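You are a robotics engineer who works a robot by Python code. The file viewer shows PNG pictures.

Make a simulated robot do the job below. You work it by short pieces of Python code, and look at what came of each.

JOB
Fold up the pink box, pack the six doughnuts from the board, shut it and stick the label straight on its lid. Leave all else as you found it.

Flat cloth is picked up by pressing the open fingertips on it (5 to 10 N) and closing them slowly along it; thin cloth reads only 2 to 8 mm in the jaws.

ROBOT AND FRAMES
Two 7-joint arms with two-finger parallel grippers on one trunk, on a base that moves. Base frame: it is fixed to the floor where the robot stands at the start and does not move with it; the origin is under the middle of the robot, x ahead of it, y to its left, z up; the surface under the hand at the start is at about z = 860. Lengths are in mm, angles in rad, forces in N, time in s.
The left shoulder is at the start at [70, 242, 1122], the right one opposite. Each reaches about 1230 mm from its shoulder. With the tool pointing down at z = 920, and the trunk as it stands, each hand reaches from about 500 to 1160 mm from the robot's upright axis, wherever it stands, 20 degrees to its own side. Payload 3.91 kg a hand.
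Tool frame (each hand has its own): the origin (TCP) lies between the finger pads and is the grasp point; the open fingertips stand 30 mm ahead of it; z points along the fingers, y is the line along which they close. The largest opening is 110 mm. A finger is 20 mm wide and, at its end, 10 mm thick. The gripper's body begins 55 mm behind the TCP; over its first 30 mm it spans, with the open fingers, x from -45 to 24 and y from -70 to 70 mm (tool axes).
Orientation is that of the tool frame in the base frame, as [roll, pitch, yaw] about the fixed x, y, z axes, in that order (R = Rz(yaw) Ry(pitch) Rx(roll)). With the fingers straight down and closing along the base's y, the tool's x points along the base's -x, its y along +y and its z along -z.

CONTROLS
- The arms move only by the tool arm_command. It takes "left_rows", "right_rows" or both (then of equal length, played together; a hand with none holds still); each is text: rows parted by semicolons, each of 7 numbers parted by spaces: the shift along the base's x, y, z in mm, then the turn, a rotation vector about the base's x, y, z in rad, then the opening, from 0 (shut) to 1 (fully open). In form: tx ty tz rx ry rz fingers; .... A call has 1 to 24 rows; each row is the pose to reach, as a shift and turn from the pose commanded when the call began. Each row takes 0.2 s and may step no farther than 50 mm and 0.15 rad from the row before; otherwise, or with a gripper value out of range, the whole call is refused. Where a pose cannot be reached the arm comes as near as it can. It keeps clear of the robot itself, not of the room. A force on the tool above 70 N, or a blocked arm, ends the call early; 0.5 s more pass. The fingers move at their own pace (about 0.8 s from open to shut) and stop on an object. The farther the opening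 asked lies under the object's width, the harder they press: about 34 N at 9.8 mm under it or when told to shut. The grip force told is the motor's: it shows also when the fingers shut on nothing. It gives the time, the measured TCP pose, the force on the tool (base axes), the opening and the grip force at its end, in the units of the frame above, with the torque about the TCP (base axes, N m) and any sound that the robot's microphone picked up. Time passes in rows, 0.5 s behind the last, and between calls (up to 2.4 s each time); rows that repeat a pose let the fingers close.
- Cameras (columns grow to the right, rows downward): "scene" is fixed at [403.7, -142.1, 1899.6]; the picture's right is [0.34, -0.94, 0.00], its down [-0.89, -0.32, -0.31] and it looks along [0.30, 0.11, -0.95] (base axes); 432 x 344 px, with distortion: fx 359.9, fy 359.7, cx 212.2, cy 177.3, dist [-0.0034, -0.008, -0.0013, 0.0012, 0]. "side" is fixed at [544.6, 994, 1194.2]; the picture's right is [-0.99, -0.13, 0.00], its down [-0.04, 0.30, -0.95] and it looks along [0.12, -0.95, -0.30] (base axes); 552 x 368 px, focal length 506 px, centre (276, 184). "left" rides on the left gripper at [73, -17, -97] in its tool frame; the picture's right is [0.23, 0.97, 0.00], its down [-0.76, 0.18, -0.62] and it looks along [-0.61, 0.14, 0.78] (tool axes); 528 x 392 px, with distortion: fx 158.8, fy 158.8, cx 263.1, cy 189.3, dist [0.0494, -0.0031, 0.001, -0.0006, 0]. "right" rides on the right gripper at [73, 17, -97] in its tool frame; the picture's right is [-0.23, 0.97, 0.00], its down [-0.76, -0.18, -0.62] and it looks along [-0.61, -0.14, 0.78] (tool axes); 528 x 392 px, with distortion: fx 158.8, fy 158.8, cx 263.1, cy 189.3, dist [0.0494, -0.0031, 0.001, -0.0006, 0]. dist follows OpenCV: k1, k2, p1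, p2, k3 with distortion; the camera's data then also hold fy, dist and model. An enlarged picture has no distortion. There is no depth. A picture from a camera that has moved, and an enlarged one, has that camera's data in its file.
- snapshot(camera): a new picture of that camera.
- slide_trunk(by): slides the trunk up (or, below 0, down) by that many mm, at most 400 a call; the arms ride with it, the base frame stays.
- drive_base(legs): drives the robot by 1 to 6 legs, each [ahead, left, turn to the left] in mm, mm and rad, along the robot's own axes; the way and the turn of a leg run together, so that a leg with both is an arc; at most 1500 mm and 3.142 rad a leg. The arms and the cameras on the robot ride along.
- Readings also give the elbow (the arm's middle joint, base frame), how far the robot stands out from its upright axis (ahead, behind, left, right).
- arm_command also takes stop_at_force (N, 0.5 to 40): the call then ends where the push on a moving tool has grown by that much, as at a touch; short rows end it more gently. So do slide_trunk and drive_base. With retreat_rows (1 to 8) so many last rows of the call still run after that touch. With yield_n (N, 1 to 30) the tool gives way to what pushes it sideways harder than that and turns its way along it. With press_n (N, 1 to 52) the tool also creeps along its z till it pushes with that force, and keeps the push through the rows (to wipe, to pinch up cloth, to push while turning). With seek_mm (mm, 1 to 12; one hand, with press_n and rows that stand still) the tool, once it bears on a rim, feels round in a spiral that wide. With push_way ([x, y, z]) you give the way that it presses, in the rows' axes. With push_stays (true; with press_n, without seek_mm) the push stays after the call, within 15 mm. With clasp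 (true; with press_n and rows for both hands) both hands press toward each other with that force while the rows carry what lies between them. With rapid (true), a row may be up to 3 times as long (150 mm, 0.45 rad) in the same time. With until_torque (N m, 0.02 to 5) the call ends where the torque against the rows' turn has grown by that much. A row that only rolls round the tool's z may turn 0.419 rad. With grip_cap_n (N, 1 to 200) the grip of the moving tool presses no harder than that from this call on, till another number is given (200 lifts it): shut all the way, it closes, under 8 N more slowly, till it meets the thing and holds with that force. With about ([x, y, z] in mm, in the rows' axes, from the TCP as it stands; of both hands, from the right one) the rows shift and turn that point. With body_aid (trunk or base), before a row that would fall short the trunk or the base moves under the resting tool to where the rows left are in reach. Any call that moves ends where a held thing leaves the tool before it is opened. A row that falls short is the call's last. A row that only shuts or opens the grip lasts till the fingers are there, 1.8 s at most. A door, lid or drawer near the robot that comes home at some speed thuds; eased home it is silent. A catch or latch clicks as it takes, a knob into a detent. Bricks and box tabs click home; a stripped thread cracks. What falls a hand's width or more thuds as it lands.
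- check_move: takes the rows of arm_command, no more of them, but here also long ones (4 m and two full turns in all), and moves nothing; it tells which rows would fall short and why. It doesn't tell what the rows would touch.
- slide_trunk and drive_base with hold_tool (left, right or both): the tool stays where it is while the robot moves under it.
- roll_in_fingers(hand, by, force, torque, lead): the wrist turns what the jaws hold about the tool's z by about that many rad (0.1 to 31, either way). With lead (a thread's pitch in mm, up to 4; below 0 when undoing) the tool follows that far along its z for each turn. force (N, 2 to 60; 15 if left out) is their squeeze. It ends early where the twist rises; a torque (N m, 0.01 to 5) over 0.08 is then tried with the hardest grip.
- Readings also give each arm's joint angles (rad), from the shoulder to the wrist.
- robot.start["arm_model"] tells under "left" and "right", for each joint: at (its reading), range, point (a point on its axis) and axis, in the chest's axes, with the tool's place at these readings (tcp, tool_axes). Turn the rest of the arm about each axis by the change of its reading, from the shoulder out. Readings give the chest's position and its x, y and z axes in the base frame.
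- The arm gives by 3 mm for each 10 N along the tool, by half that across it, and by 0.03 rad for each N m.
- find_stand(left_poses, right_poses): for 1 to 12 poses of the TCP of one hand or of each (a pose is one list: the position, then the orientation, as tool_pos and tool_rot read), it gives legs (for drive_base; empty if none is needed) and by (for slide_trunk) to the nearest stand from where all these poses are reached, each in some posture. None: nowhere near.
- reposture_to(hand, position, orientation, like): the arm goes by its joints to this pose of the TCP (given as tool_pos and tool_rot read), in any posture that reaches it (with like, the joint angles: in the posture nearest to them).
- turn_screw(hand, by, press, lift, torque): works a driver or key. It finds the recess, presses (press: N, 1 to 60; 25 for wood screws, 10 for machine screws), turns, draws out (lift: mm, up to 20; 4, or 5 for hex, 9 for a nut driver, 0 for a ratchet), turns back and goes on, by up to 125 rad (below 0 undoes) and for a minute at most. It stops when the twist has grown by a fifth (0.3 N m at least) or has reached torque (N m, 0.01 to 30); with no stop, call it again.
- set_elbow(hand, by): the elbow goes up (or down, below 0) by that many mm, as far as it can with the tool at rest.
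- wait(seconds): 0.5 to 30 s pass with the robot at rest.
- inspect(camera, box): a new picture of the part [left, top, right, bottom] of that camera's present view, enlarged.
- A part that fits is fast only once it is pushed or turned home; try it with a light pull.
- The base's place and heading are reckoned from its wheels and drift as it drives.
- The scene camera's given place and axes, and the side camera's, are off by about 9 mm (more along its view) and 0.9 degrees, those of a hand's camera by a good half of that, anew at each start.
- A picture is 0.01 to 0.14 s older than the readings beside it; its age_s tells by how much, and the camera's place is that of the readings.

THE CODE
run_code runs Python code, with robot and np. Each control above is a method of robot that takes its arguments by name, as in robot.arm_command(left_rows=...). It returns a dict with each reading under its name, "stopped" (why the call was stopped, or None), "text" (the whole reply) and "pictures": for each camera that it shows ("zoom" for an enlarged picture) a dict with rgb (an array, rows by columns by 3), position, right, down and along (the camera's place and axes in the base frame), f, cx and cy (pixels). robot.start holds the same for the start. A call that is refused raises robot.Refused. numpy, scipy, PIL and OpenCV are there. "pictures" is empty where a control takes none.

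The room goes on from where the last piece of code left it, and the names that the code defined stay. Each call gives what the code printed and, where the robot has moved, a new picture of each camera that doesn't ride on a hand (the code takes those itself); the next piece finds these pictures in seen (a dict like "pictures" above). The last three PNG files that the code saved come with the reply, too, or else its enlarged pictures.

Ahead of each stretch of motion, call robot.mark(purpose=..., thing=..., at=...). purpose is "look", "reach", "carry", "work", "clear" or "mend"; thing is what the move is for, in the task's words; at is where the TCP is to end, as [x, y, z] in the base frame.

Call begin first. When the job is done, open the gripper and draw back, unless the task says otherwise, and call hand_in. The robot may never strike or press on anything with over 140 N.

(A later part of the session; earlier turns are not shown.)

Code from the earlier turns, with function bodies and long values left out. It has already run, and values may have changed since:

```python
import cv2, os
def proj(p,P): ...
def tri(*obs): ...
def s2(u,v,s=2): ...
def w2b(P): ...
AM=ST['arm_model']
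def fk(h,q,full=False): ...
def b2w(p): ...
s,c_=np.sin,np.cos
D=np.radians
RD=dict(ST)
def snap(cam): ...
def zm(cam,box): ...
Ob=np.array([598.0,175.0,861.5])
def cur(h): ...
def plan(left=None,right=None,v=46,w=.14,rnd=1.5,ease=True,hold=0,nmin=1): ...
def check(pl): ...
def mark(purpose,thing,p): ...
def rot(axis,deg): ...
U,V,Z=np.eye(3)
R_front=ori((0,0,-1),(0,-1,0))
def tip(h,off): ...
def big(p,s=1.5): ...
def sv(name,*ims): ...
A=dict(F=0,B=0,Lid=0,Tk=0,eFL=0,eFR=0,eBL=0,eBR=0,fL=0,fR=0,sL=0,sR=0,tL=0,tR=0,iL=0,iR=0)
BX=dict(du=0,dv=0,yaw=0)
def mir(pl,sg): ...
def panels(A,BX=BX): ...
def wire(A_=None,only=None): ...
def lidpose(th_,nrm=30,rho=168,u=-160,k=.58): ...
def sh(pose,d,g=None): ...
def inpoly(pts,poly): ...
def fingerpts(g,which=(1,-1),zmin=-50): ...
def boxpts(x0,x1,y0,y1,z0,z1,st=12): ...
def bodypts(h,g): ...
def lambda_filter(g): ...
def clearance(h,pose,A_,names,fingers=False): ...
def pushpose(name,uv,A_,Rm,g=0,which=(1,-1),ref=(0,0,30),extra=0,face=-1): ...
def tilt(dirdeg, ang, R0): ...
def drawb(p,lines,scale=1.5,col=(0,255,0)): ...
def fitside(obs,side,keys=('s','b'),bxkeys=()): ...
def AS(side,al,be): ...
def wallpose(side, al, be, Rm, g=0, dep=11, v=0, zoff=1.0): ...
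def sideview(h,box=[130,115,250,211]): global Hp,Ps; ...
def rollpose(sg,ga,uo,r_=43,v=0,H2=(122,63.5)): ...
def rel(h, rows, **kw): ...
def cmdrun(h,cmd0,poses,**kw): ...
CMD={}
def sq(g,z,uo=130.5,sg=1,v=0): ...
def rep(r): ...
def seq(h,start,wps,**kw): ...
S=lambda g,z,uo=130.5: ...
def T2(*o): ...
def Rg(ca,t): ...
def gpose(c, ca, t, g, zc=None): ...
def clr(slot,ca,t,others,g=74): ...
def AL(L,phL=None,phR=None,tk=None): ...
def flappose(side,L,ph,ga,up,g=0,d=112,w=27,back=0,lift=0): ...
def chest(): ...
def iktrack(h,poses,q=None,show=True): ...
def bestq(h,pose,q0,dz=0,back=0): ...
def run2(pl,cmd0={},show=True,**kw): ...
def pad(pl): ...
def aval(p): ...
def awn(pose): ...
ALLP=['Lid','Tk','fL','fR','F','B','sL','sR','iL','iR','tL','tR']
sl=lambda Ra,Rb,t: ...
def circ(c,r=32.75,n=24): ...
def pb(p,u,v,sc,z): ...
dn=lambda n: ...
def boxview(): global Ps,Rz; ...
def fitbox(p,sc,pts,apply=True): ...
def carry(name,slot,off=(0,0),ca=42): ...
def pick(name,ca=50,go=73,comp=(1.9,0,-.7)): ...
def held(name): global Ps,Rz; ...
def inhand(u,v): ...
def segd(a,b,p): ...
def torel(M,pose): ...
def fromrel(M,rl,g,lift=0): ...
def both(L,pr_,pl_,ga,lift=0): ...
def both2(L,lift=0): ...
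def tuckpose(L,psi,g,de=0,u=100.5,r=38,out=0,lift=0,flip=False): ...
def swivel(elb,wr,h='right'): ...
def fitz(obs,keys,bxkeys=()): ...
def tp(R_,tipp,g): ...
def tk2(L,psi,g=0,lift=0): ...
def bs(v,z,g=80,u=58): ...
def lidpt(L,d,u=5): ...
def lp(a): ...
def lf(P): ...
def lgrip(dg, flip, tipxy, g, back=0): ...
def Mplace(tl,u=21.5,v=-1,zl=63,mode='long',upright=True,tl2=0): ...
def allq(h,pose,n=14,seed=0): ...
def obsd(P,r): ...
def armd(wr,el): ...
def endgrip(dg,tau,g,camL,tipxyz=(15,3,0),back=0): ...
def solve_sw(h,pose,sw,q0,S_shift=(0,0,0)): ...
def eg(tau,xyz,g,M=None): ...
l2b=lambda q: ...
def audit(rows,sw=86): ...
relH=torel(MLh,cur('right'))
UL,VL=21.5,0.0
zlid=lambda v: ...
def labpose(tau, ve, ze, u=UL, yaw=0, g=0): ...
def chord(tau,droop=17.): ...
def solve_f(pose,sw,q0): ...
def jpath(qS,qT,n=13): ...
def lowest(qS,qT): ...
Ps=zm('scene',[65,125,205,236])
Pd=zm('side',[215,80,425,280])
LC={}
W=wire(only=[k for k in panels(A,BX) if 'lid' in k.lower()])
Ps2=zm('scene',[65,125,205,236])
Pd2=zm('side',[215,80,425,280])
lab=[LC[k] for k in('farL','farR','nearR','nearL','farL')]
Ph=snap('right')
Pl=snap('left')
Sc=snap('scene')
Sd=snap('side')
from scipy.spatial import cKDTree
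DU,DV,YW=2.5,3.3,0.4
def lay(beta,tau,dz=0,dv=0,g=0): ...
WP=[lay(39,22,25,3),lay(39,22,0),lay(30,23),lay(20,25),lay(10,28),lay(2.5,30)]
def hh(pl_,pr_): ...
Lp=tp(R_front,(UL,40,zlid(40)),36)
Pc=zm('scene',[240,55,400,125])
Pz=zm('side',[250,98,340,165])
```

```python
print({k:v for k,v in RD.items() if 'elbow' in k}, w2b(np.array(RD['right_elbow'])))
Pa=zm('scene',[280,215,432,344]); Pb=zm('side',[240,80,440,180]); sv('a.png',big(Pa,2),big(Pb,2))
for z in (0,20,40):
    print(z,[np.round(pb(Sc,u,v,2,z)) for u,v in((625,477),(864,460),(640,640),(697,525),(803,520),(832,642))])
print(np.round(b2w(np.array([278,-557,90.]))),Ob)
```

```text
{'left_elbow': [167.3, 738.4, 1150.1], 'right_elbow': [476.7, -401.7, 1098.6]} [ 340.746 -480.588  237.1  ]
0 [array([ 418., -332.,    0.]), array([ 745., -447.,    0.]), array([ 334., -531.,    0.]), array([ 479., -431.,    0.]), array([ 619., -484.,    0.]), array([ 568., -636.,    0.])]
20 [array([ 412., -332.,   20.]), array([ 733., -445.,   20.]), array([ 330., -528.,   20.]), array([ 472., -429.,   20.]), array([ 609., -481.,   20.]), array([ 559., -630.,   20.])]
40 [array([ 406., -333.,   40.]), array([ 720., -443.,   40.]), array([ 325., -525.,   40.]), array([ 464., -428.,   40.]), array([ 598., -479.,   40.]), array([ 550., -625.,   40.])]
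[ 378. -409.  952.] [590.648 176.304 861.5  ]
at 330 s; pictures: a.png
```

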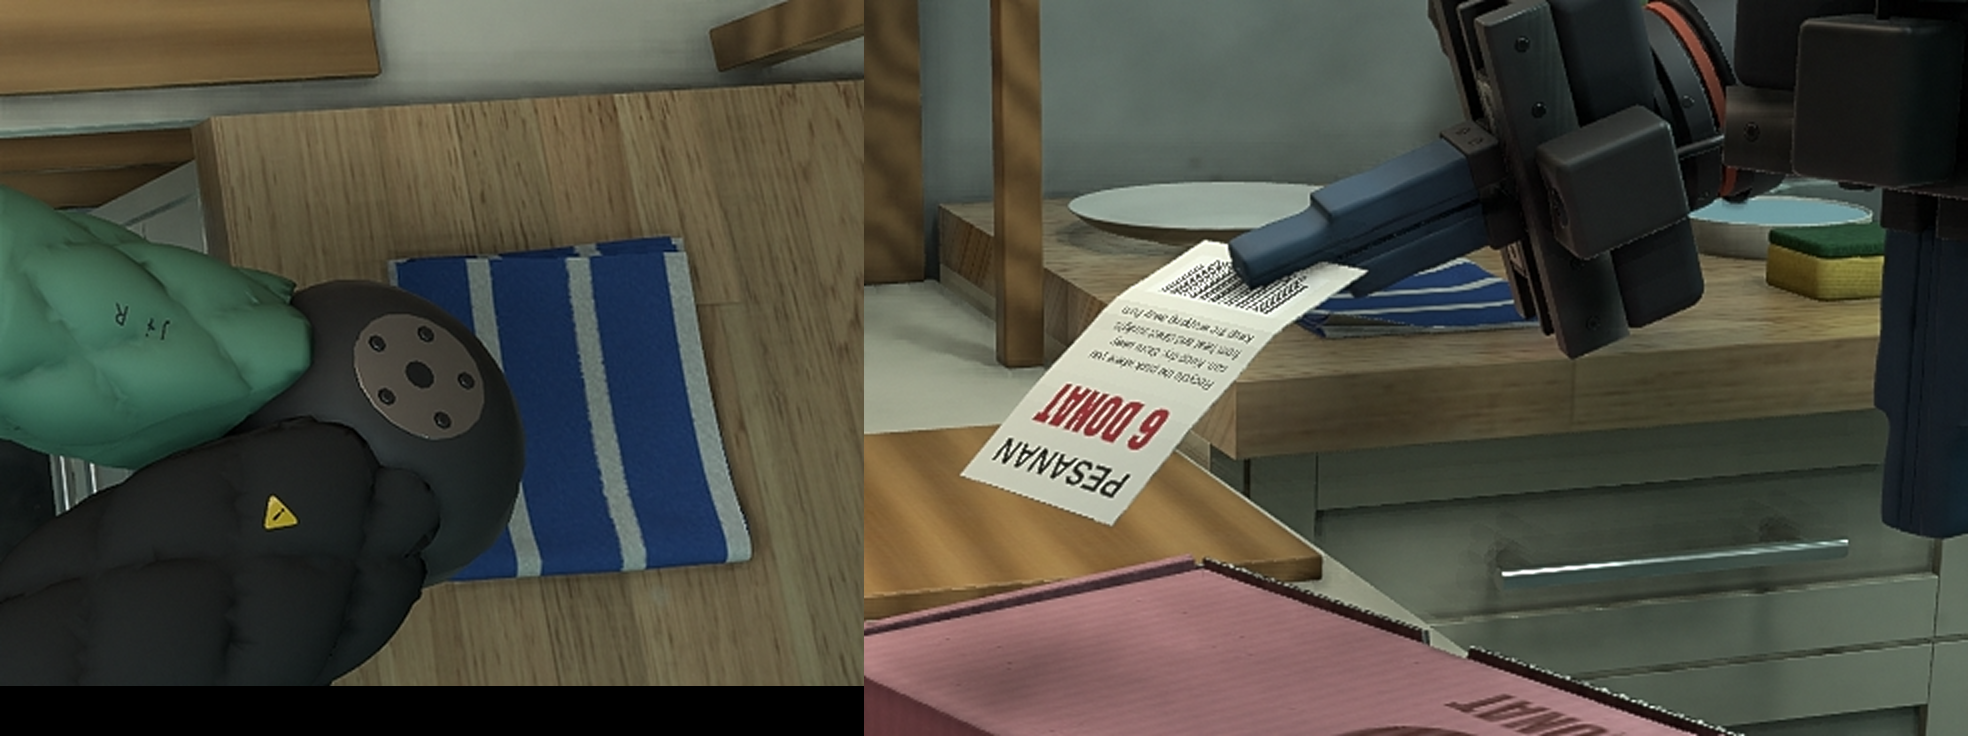

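```python
X,e=tri((Pa,s2(212,118,2)),(Pb,s2(1234-864,389,2))); CC=w2b(X); print(CC,e)
C2=pb(Pa,228,275,2,CC[2]); print(C2)
dd=(C2-CC)[:2]; dd/=np.linalg.norm(dd); nn=np.array([-dd[1],dd[0]]); nn*=np.sign(nn[0])
def cdist(el):
    o=-(el[:2]-CC[:2])@nn; return round(float(np.hypot(max(o,0),el[2]-CC[2]))),round(float(o))
print(AM['right']['range'])
c,Rc=chest(); q0=np.array(RD['right_joint angles'])
for nm,ps in(('now',cur('right')),('end',WP[-1])):
  for sw in(50,60,70,80,90,100,110):
    q,cost=solve_f(ps,sw,q0); el=w2b(c+Rc@fk('right',q,True)[2][3]); print(nm,sw,np.round(q,2),'%.0e'%cost,np.round(el),cdist(el))
LS=tp(R_front,(-85,35,135),36)
pl=plan(left=[LS],right=WP,v=30); r=check(pl); print({k:v for k,v in r.items() if k not in('text','pictures')})
```

```text
[ 410.408 -331.925   41.243] [0.24648317597917055, 0.24648317597893063]
[ 380.055 -405.195   41.243]
[[-1.15192, 2.96706], [-0.40143, 2.56563], [-2.56563, 2.56563], [0.03491, 2.51327], [-2.86234, 2.86234], [-2.00713, 2.00713], [-3.00197, 3.00197]]
now 50 [ 0.3   0.76 -0.52  2.47 -0.15 -1.49 -0.76] 4e-30 [ 225. -527.   30.] (97, 97)
now 60 [ 0.43  0.89 -0.69  2.47 -0.12 -1.52 -0.59] 1e-22 [ 277. -514.   93.] (74, 54)
now 70 [ 0.62  1.   -0.92  2.47 -0.08 -1.53 -0.42] 2e-24 [ 317. -495.  163.] (124, 23)
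now 80 [ 0.9   1.08 -1.24  2.47 -0.04 -1.54 -0.25] 2e-28 [ 345. -472.  238.] (197, 7)
now 90 [ 1.24  1.1  -1.61  2.47 -0.01 -1.55 -0.08] 2e-19 [ 358. -445.  315.] (274, 5)
now 100 [ 1.57  1.07 -1.98  2.47  0.03 -1.55  0.09] 9e-27 [ 358. -415.  392.] (351, 17)
now 110 [ 1.83  0.98 -2.27  2.47  0.07 -1.54  0.26] 1e-29 [ 344. -382.  467.] (428, 43)
end 50 [ 0.13  0.76 -0.51  2.41 -0.18 -1.42 -0.78] 9e-30 [ 208. -588.   10.] (94, 89)
end 60 [ 0.26  0.89 -0.69  2.41 -0.16 -1.45 -0.62] 7e-26 [ 262. -566.   68.] (54, 48)
end 70 [ 0.45  1.   -0.92  2.41 -0.13 -1.47 -0.45] 1e-20 [ 305. -538.  131.] (92, 19)
end 80 [ 0.73  1.08 -1.23  2.41 -0.09 -1.49 -0.28] 9e-29 [ 335. -503.  199.] (158, 4)
end 90 [ 1.06  1.1  -1.61  2.41 -0.06 -1.5  -0.11] 3e-21 [ 352. -464.  269.] (228, 3)
end 100 [ 1.39  1.07 -1.97  2.41 -0.02 -1.51  0.05] 6e-30 [ 356. -422.  339.] (298, 16)
end 110 [ 1.65  0.98 -2.27  2.41  0.02 -1.51  0.22] 3e-22 [ 345. -377.  407.] (368, 43)
7 rows: every row is in reach
{'stopped': None, 'every row is in reach': ''}
at 330 s; pictures: scene, side
```

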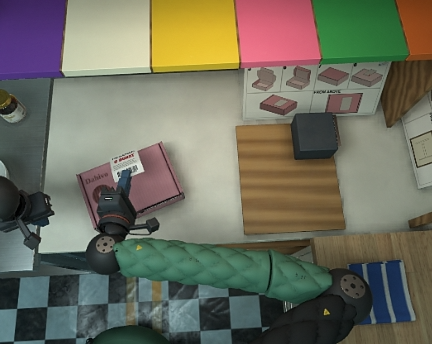

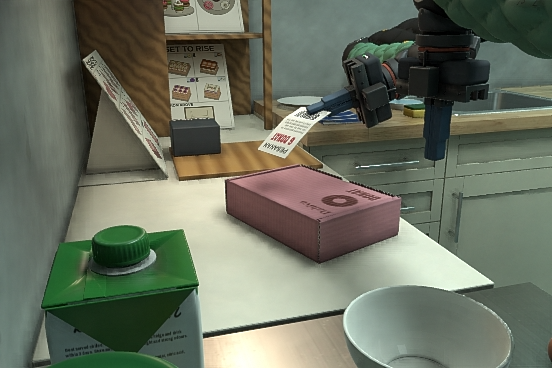

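```python
W1=lay(39,22,8,0); LS=tp(R_front,(-135,10,150),36)
mark('carry','label to the lid',W1[0])
pl=plan(left=[LS],right=[W1],v=28); r=run2(pl)
el=w2b(np.array(RD['right_elbow'])); print(el,cdist(el),W1[0],RD['right_joint angles'])
Ps=zm('scene',[65,125,205,236]); Pd=zm('side',[215,110,425,280])
tgt=[[(UL+a,VL+b,zlid(VL+b)) for a,b in((-38,57),(38,57),(38,-57),(-38,-57),(-38,57))]]
sv('a.png',drawb(Ps,tgt,2.2),drawb(Pd,tgt,1.8))
```

```text
t=331.7 stopped=None
 L tcp [-134.1   11.3  178.2] z [ 0.004 -0.002 -1.   ] gap 35.8 F [-0.1  0.1  0.2] T [ 0.03  0.01 -0.01] g 0 elb [-629.   80.  296.]
 R tcp [ 11.1 -42.6 141.4] z [ 0.414  0.847 -0.335] gap 0.4 F [-1.   0.4  0.6] T [ 0.01  0.02 -0.03] g 34 elb [ 336. -500.  220.] 
[ 335.885 -500.379  219.8  ] (179, 4) [ 10.556 -43.156 140.782] [0.787, 1.093, -1.246, 2.445, -0.176, -1.487, -0.218]
at 332 s; pictures: scene, side, a.png
```

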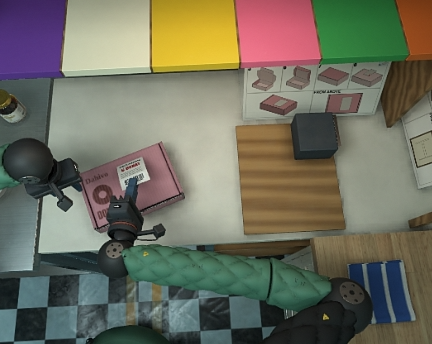

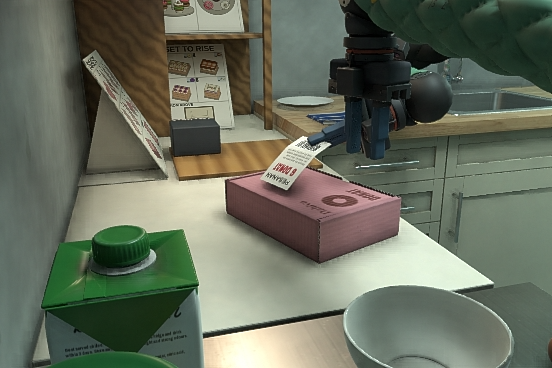

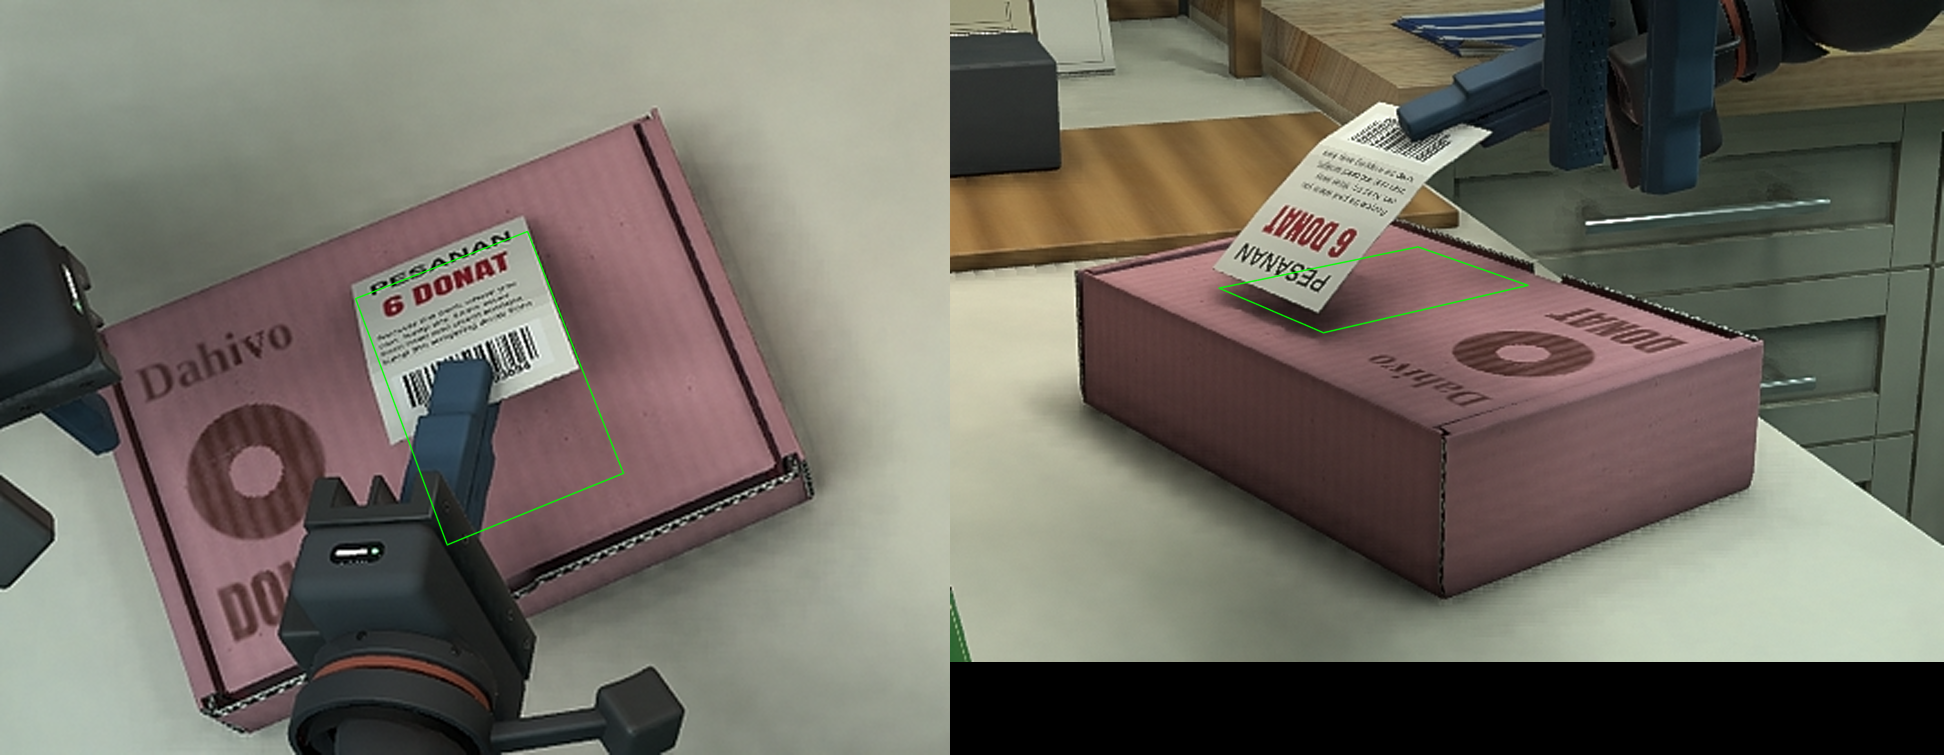

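```python
for nm,a,b in [('farL',(351,287),(1320,312)),('farR',(523,216),(1213,270)),('nearR',(578,369),(1380,102)),('nearL',(389,444),(1490,131))]:
    X,e=tri((Ps,s2(a[0],a[1],2.2)),(Pd,s2(b[0]-950,b[1],1.8))); LC[nm]=w2b(X); print(nm,LC[nm],np.round(e,1))
for a,b in(('farL','farR'),('nearL','nearR'),('nearL','farL'),('nearR','farR')):
    d=LC[b]-LC[a]; print(a,b,d,np.degrees(np.arctan2(d[1],d[0])))
# lid / box edges in the scene picture
def edgefit(p,a,b,z,half=5,sign=1,n=30,ch=0):
    g=cv2.GaussianBlur(p['rgb'][:,:,ch].astype(np.float32),(0,0),1.0); a=np.array(a,float); b=np.array(b,float); d=(b-a)/np.linalg.norm(b-a); nr=np.array([-d[1],d[0]]); P=[]
    ts=np.arange(-half,half+.01,.1)
    for t in np.linspace(0,1,n):
        c0=a+(b-a)*t; pts=np.array([b2w(np.r_[c0+nr*k,z(c0) if callable(z) else z]) for k in ts]); q=proj(p,pts).astype(np.float32)
        v=cv2.remap(g,q[None,:,0],q[None,:,1],cv2.INTER_LINEAR)[0]; gr=np.convolve(np.gradient(v),np.ones(7)/7,'same')*sign; P.append(c0+nr*ts[np.argmax(gr)])
    P=np.array(P); m=P.mean(0); vt=np.linalg.svd(P-m)[2]; dd_=vt[0]*np.sign(vt[0]@d)
    return np.round(m,1),round(float(np.degrees(np.arctan2(dd_[1],dd_[0]))),2),round(float(((P-m)@vt[1]).std()),2)
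zl=lambda c0: zlid(c0[1])
print('back',edgefit(Ps,(-100,86),(100,86),66.5,6,1,ch=1))
print('right lid edge',edgefit(Ps,(117,-70),(117,70),zl,4,1))
print('left lid edge',edgefit(Ps,(-117,-70),(-117,30),zl,4,-1))
```

```text
farL [-15.649  58.242  74.669] [0.3 0.3]
farR [60.269 59.846 74.451] [0.5 0.5]
nearR [ 60.551 -34.483 136.436] [0.2 0.2]
nearL [-15.203 -34.139 136.794] [0.2 0.2]
farL farR [75.918  1.605 -0.217] 1.2109246755963856
nearL nearR [75.754 -0.344 -0.358] -0.2604988026595622
nearL farL [ -0.446  92.38  -62.125] 90.27656984490311
nearR farR [ -0.282  94.329 -61.985] 90.17124457526339
back (array([-0., 86.]), 0.27, 0.17)
right lid edge (array([117.4,  -0. ]), 90.17, 0.18)
left lid edge (array([-116.8,  -20. ]), 90.21, 0.18)
at 332 s; pictures: none, as the robot has not moved
```

```python
DU,DV,YW=1.6,1.6,0.4
WP=[lay(39,22,0),lay(30,23),lay(20,25),lay(10,28),lay(3,30)]
mark('carry','label onto the lid',WP[-1][0])
pl=plan(right=WP,v=9,w=.05,rnd=.8); print(len(pl['right'])); r=run2(pl,cmd0={'right':CMD['right']})
print(WP[-1][0])
Ps=zm('scene',[65,125,205,236]); Pd=zm('side',[235,130,375,223])
sv('a.png',drawb(Ps,tgt,2.2),big(Pd,1.8)); Ph=zm('right',[200,100,360,220]); sv('b.png',big(Ph,1.8))
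```

```text
7
t=333.4 stopped=None
 L tcp [-133.7   11.1  178.1] z [ 0.004 -0.002 -1.   ] gap 35.8 F [ 0.7 -0.5  0.2] T [0.03 0.01 0.  ] g 0 elb [-627.   87.  295.]
 R tcp [ 10.3 -56.9  96.7] z [ 0.411  0.793 -0.45 ] gap 0.4 F [ 0.6 -0.3 -0.6] T [-0.01 -0.04  0.01] g 34 elb [ 334. -498.  218.] 
[  9.65  -58.435  95.038]
at 333 s; pictures: scene, side, a.png, b.png
```

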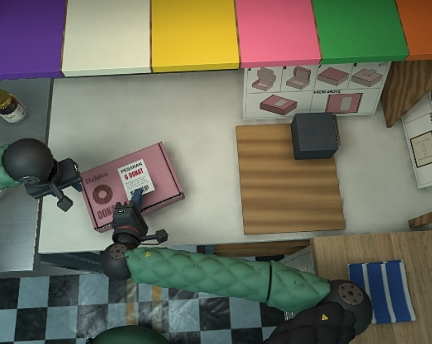

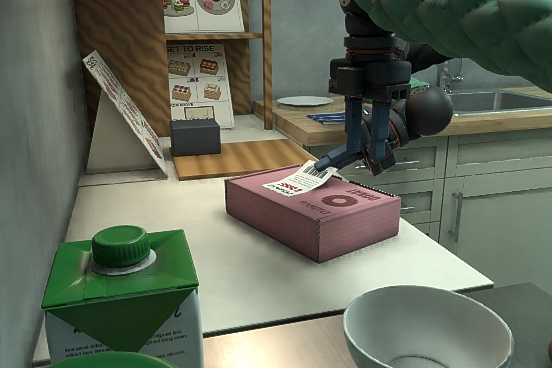

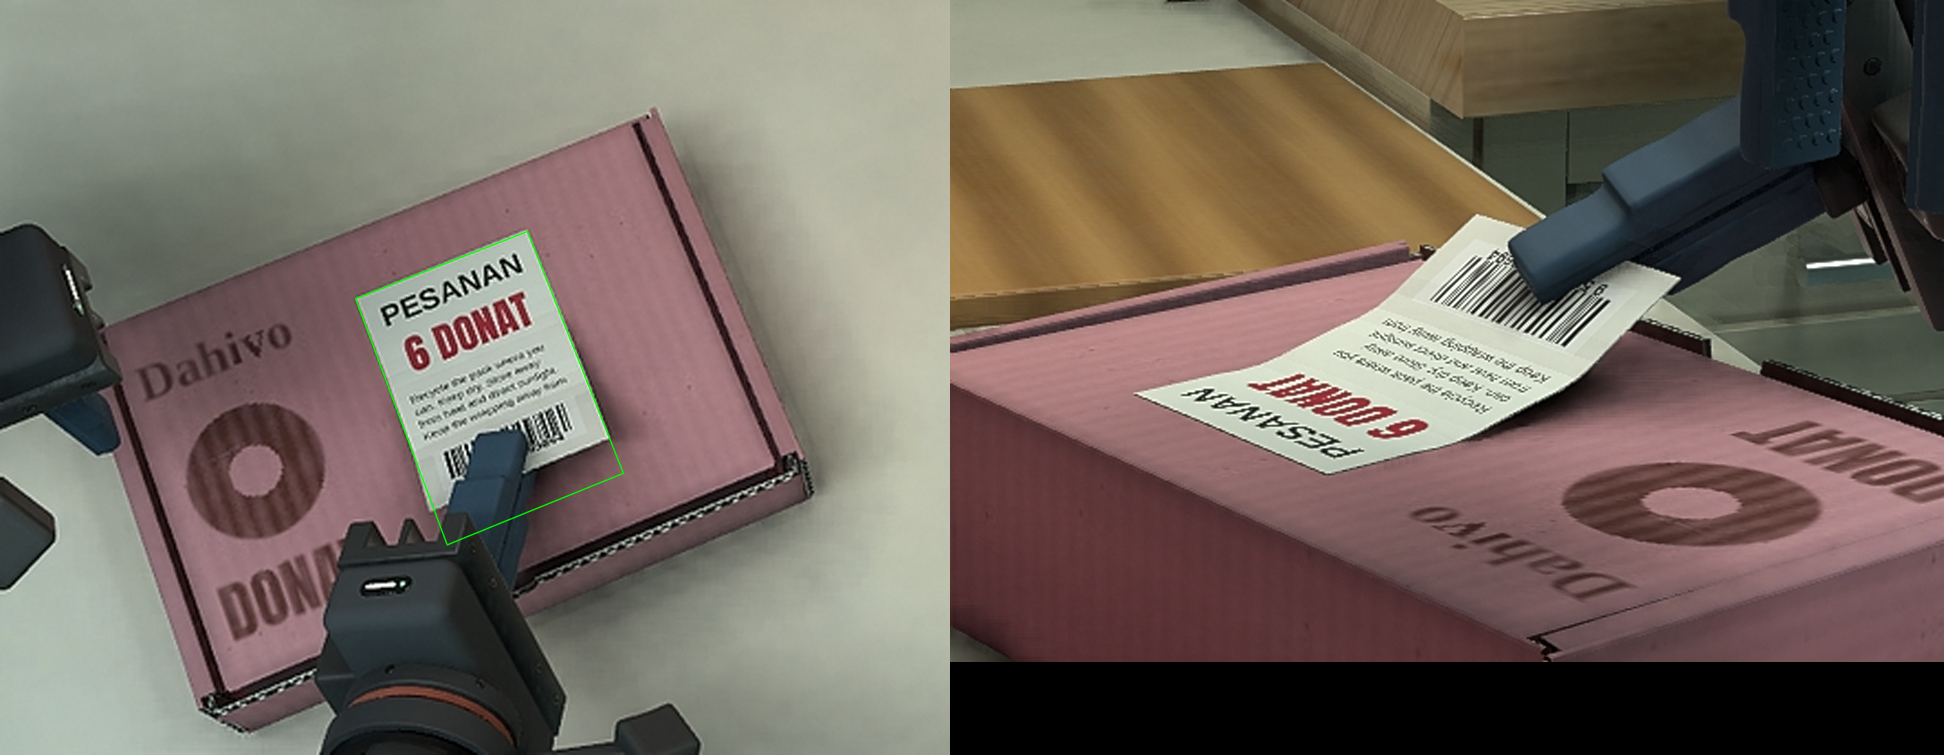

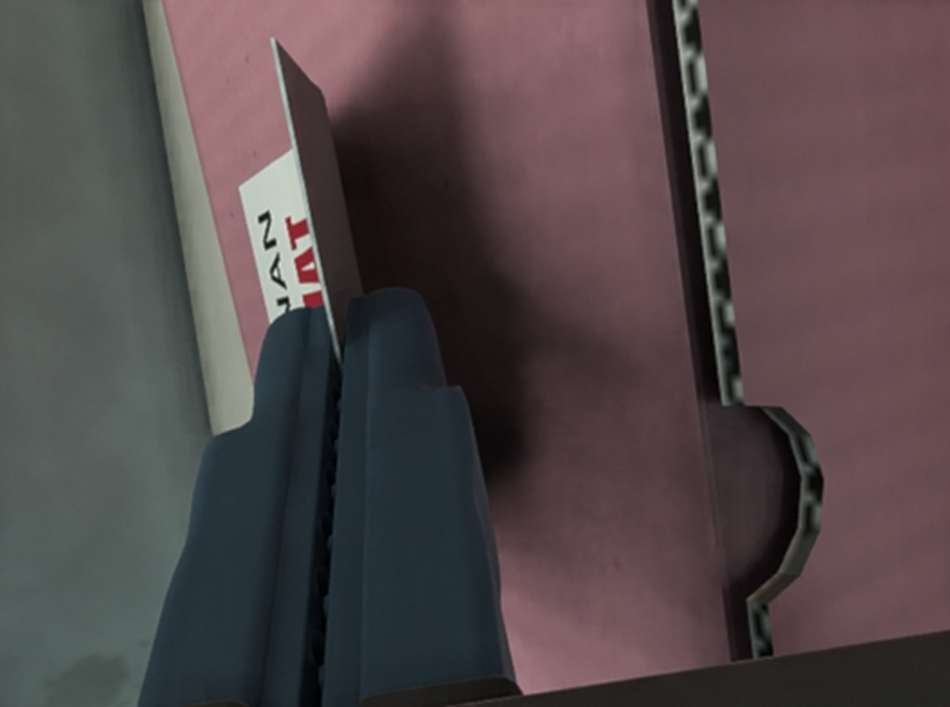

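```python
RLp=rot(Z,12)@R_front
L1=tp(RLp,(-20,38,112),36); L2=tp(RLp,(UL,39,zlid(39)+22),36); L3=tp(RLp,(UL,39,zlid(39)+6),36)
pl=plan(left=[L1,L2,L3],v=34,rnd=1.0)
cl=[hh(p,cur('right')) for p in pl['left']]; print(cl,[np.round(p[0]) for p in pl['left']]); r=check(pl)
if min(cl)>=22 and 'every row is in reach' in r['text']:
    mark('reach','label',L3[0]); r=run2(pl,cmd0={'left':CMD['left']})
    mark('work','label, pressed onto the lid',L3[0]-[0,0,7])
    r=rel('left',[((0,0,0),36)]*6,press_n=8,push_stays=True); print(r['text'][:400]); print(tip('left',(0,0,30)))
    Ps=zm('scene',[65,125,205,236]); Pd=zm('side',[235,130,375,223])
    sv('a.png',drawb(Ps,tgt,2.2),big(Pd,1.8))
```

```text
[74, 63, 58, 53, 44, 42, 40] [array([-119.,   15.,  173.]), array([-90.,  21., 164.]), array([-61.,  28., 155.]), array([-31.,  35., 146.]), array([ -4.,  38., 132.]), array([ 18.,  39., 115.]), array([ 22.,  39., 102.])]
7 rows: every row is in reach
t=335.2 stopped=None
 L tcp [ 23.9  40.7 102.3] z [ 0.003 -0.002 -1.   ] gap 35.8 F [-0.   0.6  0.2] T [-0.    0.03  0.01] g 0 elb [-482.   55.  267.]
 R tcp [ 10.2 -56.9  97. ] z [ 0.414  0.789 -0.454] gap 0.4 F [ 1.6 -0.5 -0.3] T [ 0.04 -0.06 -0.06] g 34 elb [ 337. -499.  218.] 
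t=336.7 stopped=None
 L tcp [24.7 41.7 93. ] z [ 0.001  0.003 -1.   ] gap 35.5 F [-0.2  0.7  3.8] T [ 0.12  0.05 -0.02] g 0 elb [-483.   53.  262.]
 R tcp [ 10.3 -57.   96.8] z [ 0.41   0.792 -0.453] gap 0.4 F [-0.   0.3  0.1] T [-0.    0.06 -0.02] g 33 elb [ 336. -502.  216.] 
clock: 336.7
left_tool_pos: [637.9, 187.1, 954.5]
left_tool_rot: [-3.14, 0.003, -2.177]
left_force: [0.3, 1.1, 7.9]
left_mean force: [0.31, 0.62, 3.8]
left_still pressing with: 8
left_ft_torque: [0.12, -0.05, -0.02]
left_finger_gap: 35.5
left_gripper_force: 0.0
left_joint angles: [1.285, 0.044, -1.45, 1.489, 1.264, -1.642, 1.888]
left_elbow: [296.6, 562.7, 1123.0]
right_tool_pos: [556.4, 129.6, 95
[24.731 41.8   63.   ]
at 337 s; pictures: scene, side, a.png
```

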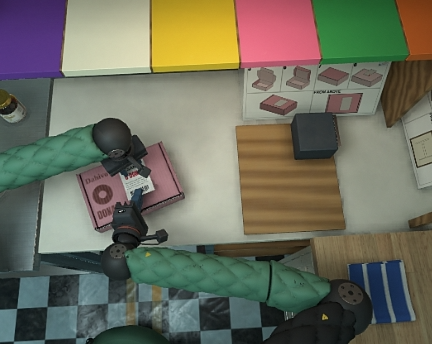

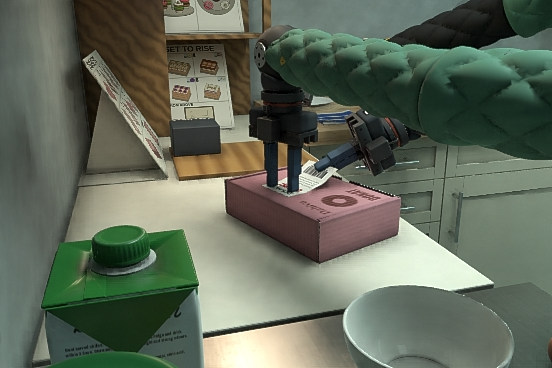

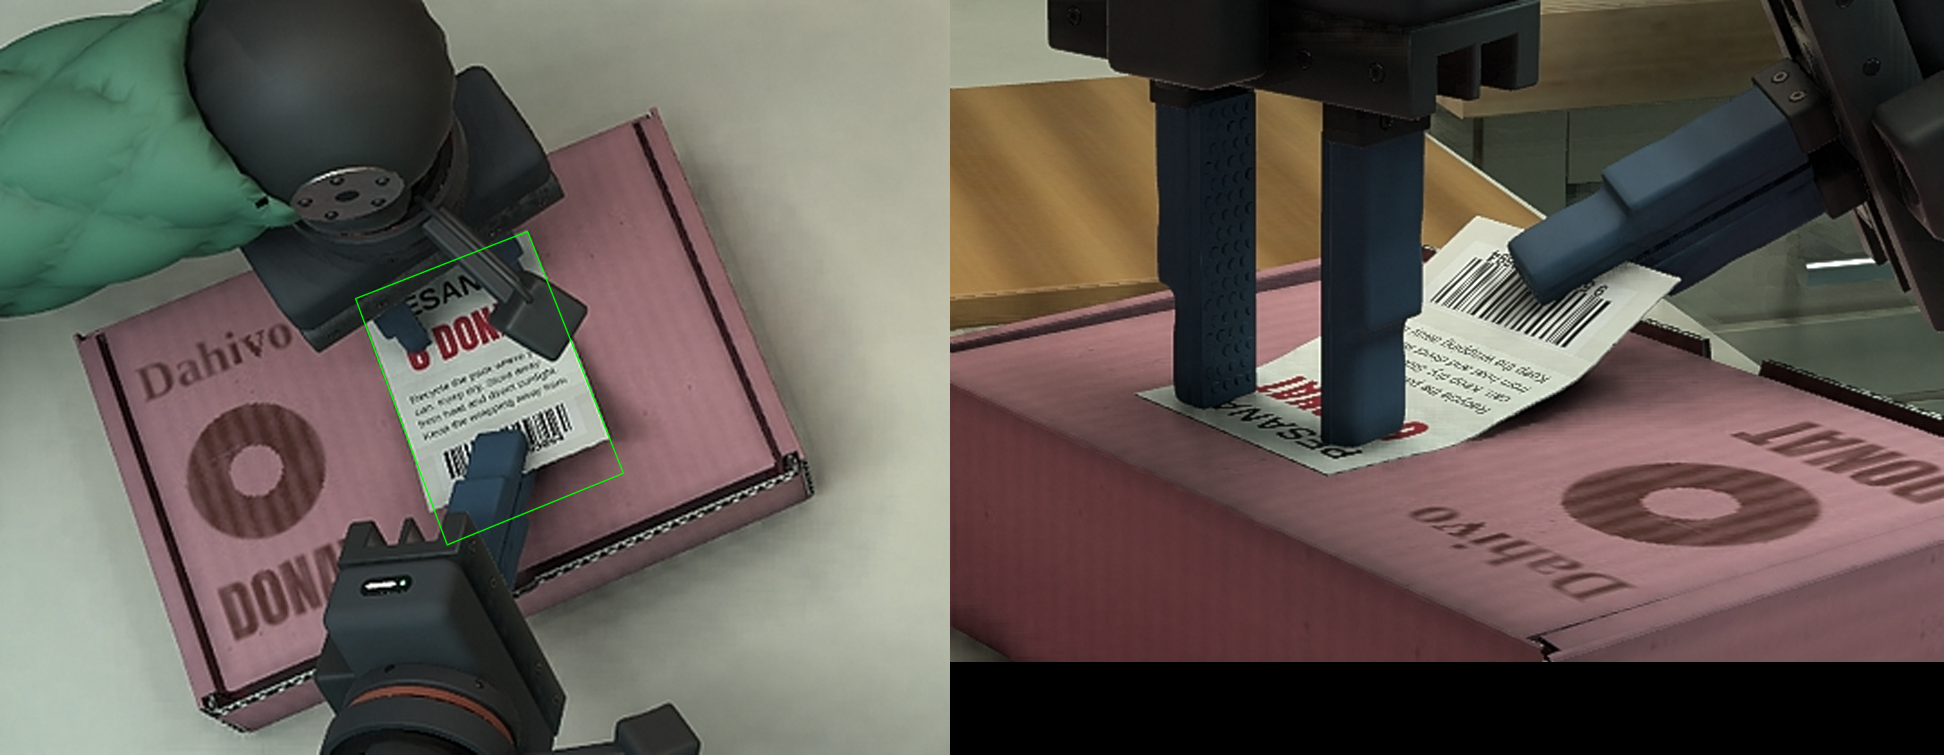

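```python
p0,R0,_=cur('right')
ws=[(p0+[0,-1,1.5],R0,9),(p0+[1,-2,2],R0,9),(p0+[5,-10,5],R0,9),(p0+[12,-21,10],R0,9),(p0+[20,-30,16],R0,9),(p0+[26,-34,22],R0,9)]
c,Rc=chest(); q0=np.array(RD['right_joint angles']); ok=True
for w in ws:
    q,cost=solve_f(w,83,q0); cl=clearance('right',w,A,ALLP,True); print(np.round(q,2),cl); ok&=q[3]<2.5 and min(list(cl.values())+[99])>=5
r=check({'right':ws})
if ok and 'every row is in reach' in r['text']:
    mark('clear','label',ws[-1][0]); r=run2({'right':ws}); print([l for l in r['text'].split('\n') if 'press' in l or 'sound' in l or 'force' in l])
    Ps=zm('scene',[65,125,205,236]); Pd=zm('side',[235,130,375,223])
    sv('a.png',drawb(Ps,tgt,2.2),big(Pd,1.8))
```

```text
[ 0.83  1.09 -1.35  2.42 -0.08 -1.5  -0.23] {'F': 26, 'Lid': 9, 'Tk': 25}
[ 0.83  1.09 -1.34  2.42 -0.08 -1.5  -0.23] {'F': 26, 'Lid': 10, 'Tk': 25}
[ 0.8   1.11 -1.32  2.43 -0.08 -1.49 -0.24] {'F': 24, 'Lid': 13, 'Tk': 23}
[ 0.76  1.13 -1.27  2.46 -0.08 -1.48 -0.25] {'F': 23, 'Lid': 18, 'Tk': 25}
[ 0.71  1.16 -1.21  2.47 -0.08 -1.47 -0.27] {'F': 28, 'Lid': 24, 'Tk': 29}
[ 0.68  1.18 -1.17  2.48 -0.07 -1.46 -0.28] {}
6 rows: every row is in reach
t=338.3 stopped=None
 L tcp [24.9 41.4 93. ] z [ 0.001  0.003 -1.   ] gap 35.8 F [-1.5  0.5  8. ] T [ 0.12  0.02 -0.01] g 0 elb [-483.   53.  262.]
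 R tcp [ 37.3 -89.7 119.3] z [ 0.409  0.792 -0.453] gap 8.3 F [ 0.5  1.4 -0.2] T [-0.01  0.02  0.01] g 0 elb [ 353. -547.  255.] 
['left_force: [-0.7, 1.4, 8.0]', 'left_still pressing with: 8', 'left_gripper_force: 0.1', 'right_force: [1.3, 0.6, -0.2]', 'right_gripper_force: 0.0']
at 338 s; pictures: scene, side, a.png
```

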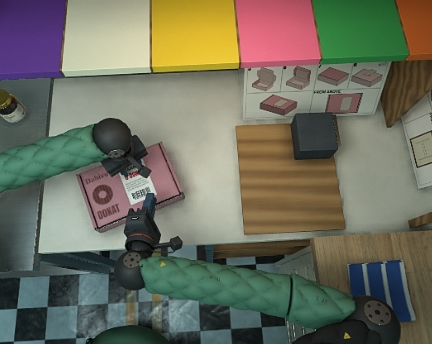

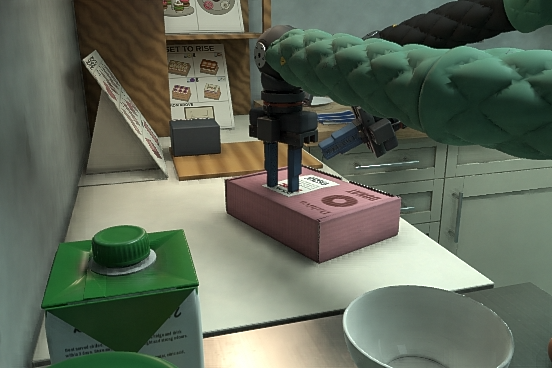

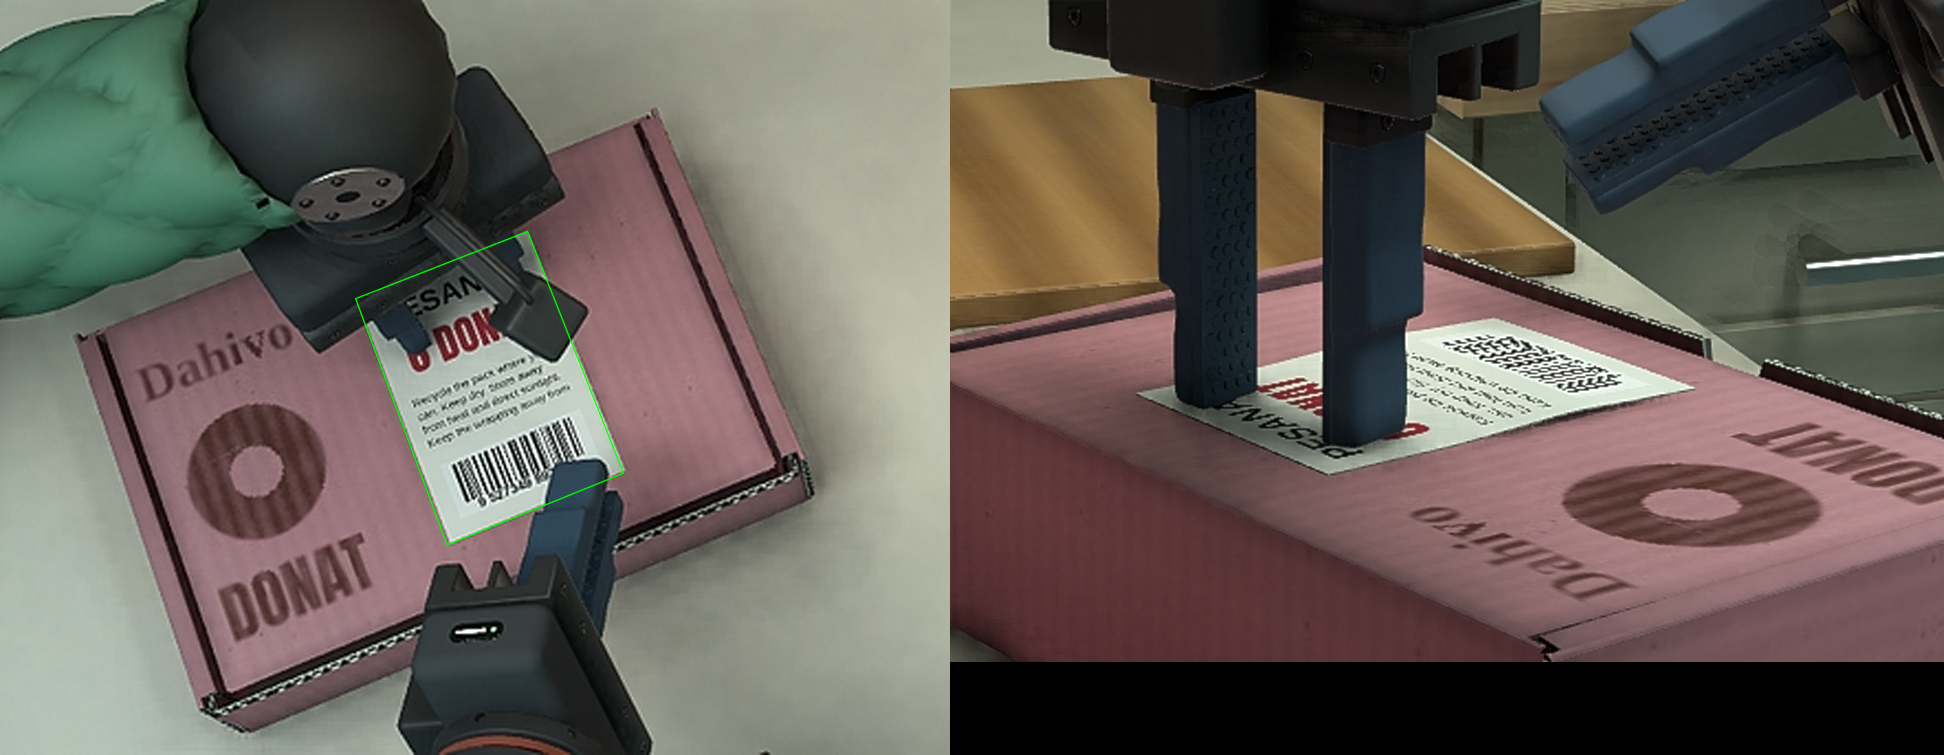

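```python
p0,R0,_=cur('right')
RF=sl(R0,rot(U,-25)@R0,1.)
RW=[(p0+[60,5,28],R0,25),(np.array([250,-45,200.]),R0,90)]
c,Rc=chest(); q0=np.array(RD['right_joint angles'])
pr=seq('right',cur('right'),RW,v=42,rnd=1.5)
for w in pr:
    q,cost=solve_f(w,86,q0); el=w2b(c+Rc@fk('right',q,True)[2][3]); print(np.round(w[0]),round(w[2]),np.round(q,2),np.round(el),clearance('right',w,A,ALLP,True))
pL=cur('left')
LA=tp(RLp,(UL,36,zlid(36)+7),36); LB=tp(RLp,(UL-1.5,14,zlid(14)+13),36); LCp=tp(RLp,(UL-1.5,-2,zlid(0)+4),36)
plf=[LA,tp(RLp,(UL,30,zlid(30)+11),36),tp(RLp,(UL-.5,20,zlid(20)+13),36),tp(RLp,(UL-1,9,zlid(9)+12),36),tp(RLp,(UL-1.5,1,zlid(0)+9),36),LCp]
pl=pad({'left':plf,'right':pr}) if False else {'left':plf+[plf[-1]]*(len(pr)-len(plf)),'right':pr+[pr[-1]]*(len(plf)-len(pr))}
print([hh(a,b) for a,b in zip(pl['left'],pl['right'])], hh(tp(RLp,(UL,-38,64),36),pr[-1])); r=check(pl)
```

```text
[ 55. -88. 127.] 14 [ 0.74  1.23 -1.21  2.48 -0.03 -1.42 -0.26] [ 362. -556.  257.] {}
[ 90. -85. 143.] 24 [ 0.63  1.28 -1.03  2.46  0.03 -1.33 -0.31] [ 365. -588.  268.] {}
[125. -77. 157.] 37 [ 0.52  1.32 -0.86  2.43  0.09 -1.26 -0.35] [ 366. -613.  277.] {}
[161. -68. 169.] 52 [ 0.42  1.35 -0.72  2.38  0.14 -1.18 -0.4 ] [ 367. -630.  286.] {}
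[197. -59. 182.] 67 [ 0.34  1.37 -0.58  2.33  0.2  -1.11 -0.45] [ 367. -643.  295.] {}
[232. -50. 194.] 82 [ 0.28  1.38 -0.48  2.28  0.26 -1.04 -0.5 ] [ 368. -653.  303.] {}
[250. -45. 200.] 90 [ 0.25  1.39 -0.44  2.25  0.29 -1.01 -0.52] [ 368. -656.  307.] {}
[44, 26, 17, 28, 50, 81, 98] 90
7 rows: every row is in reach
at 338 s; pictures: scene, side
```

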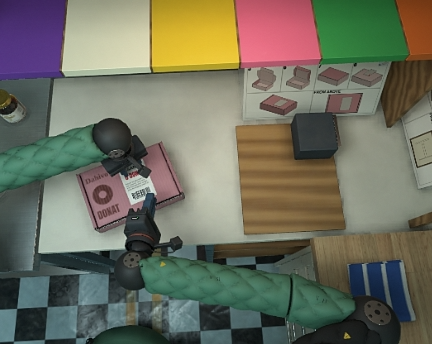

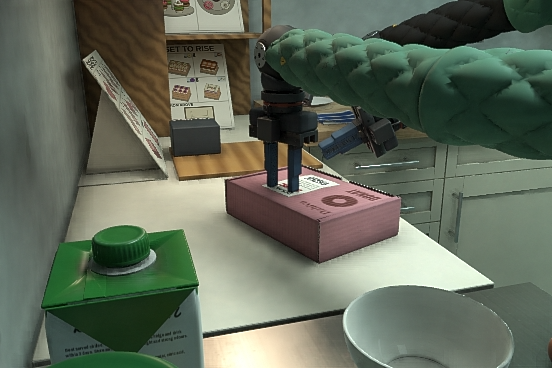

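```python
RW=[(p0+[75,4,14],R0,22),(np.array([250,-45,200.]),R0,90)]
pr=seq('right',cur('right'),RW,v=42,rnd=1.5)
pL=cur('left')
def lp(v,h,du=-1.5): return tp(RLp,(UL+du,v,zlid(v)+h),36)
plf=[pL,pL,(pL[0]+[0,0,6],pL[1],36),lp(34,12,1),lp(19,14,0),lp(5,11),lp(-3,6)]
n=max(len(plf),len(pr)); pl={'left':[pL]*(n-len(plf))+plf,'right':pr+[pr[-1]]*(n-len(pr))}
cl=[hh(a,b) for a,b in zip(pl['left'],pl['right'])]; cb=[clearance('right',w,A,ALLP,True) for w in pr]; print(cl,cb); r=check(pl)
if min(cl)>=25 and not any(cb) and 'every row is in reach' in r['text']:
    mark('reach',"label's middle, while the right hand draws back",plf[-1][0]); r=run2(pl)
    if not r['stopped']:
        mark('work','label, pressed onto the lid',plf[-1][0]-[0,0,8])
        r=rel('left',[((0,0,0),36)]*7,press_n=9); print([l for l in r['text'].split('\n') if 'press' in l or 'sound' in l or 'left_force' in l]); print(tip('left',(0,0,30)))
    Ps=zm('scene',[65,125,205,236]); Pd=zm('side',[235,130,375,223])
    sv('a.png',drawb(Ps,tgt,2.2),big(Pd,1.8))
```

```text
[44, 38, 40, 50, 59, 83, 97] [{}, {}, {}, {}, {}, {}, {}]
7 rows: every row is in reach
t=340.2 stopped=None
 L tcp [21.5 -3.5 99. ] z [-0.002 -0.003 -1.   ] gap 35.9 F [0.7 0.3 0.3] T [0.01 0.02 0.01] g 0 elb [-480.   51.  252.]
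 R tcp [245.8 -45.4 199.5] z [ 0.411  0.789 -0.457] gap 90.1 F [ 0.2  0.2 -0.1] T [-0.    0.01  0.  ] g 0 elb [ 373. -649.  374.] 
t=341.7 stopped=None
 L tcp [20.2 -3.8 93.2] z [ 0.002  0.002 -1.   ] gap 36.1 F [0.1 1.  5.2] T [ 0.16 -0.11  0.  ] g 0 elb [-485.   49.  253.]
 R tcp [245.4 -45.1 199.1] z [ 0.412  0.788 -0.456] gap 90.1 F [ 0.   0.1 -0.1] T [0.   0.   0.01] g 0 elb [ 372. -652.  373.] 
['left_force: [0.6, 1.6, 9.0]']
[20.291 -3.751 63.2  ]
at 342 s; pictures: scene, side, a.png
```

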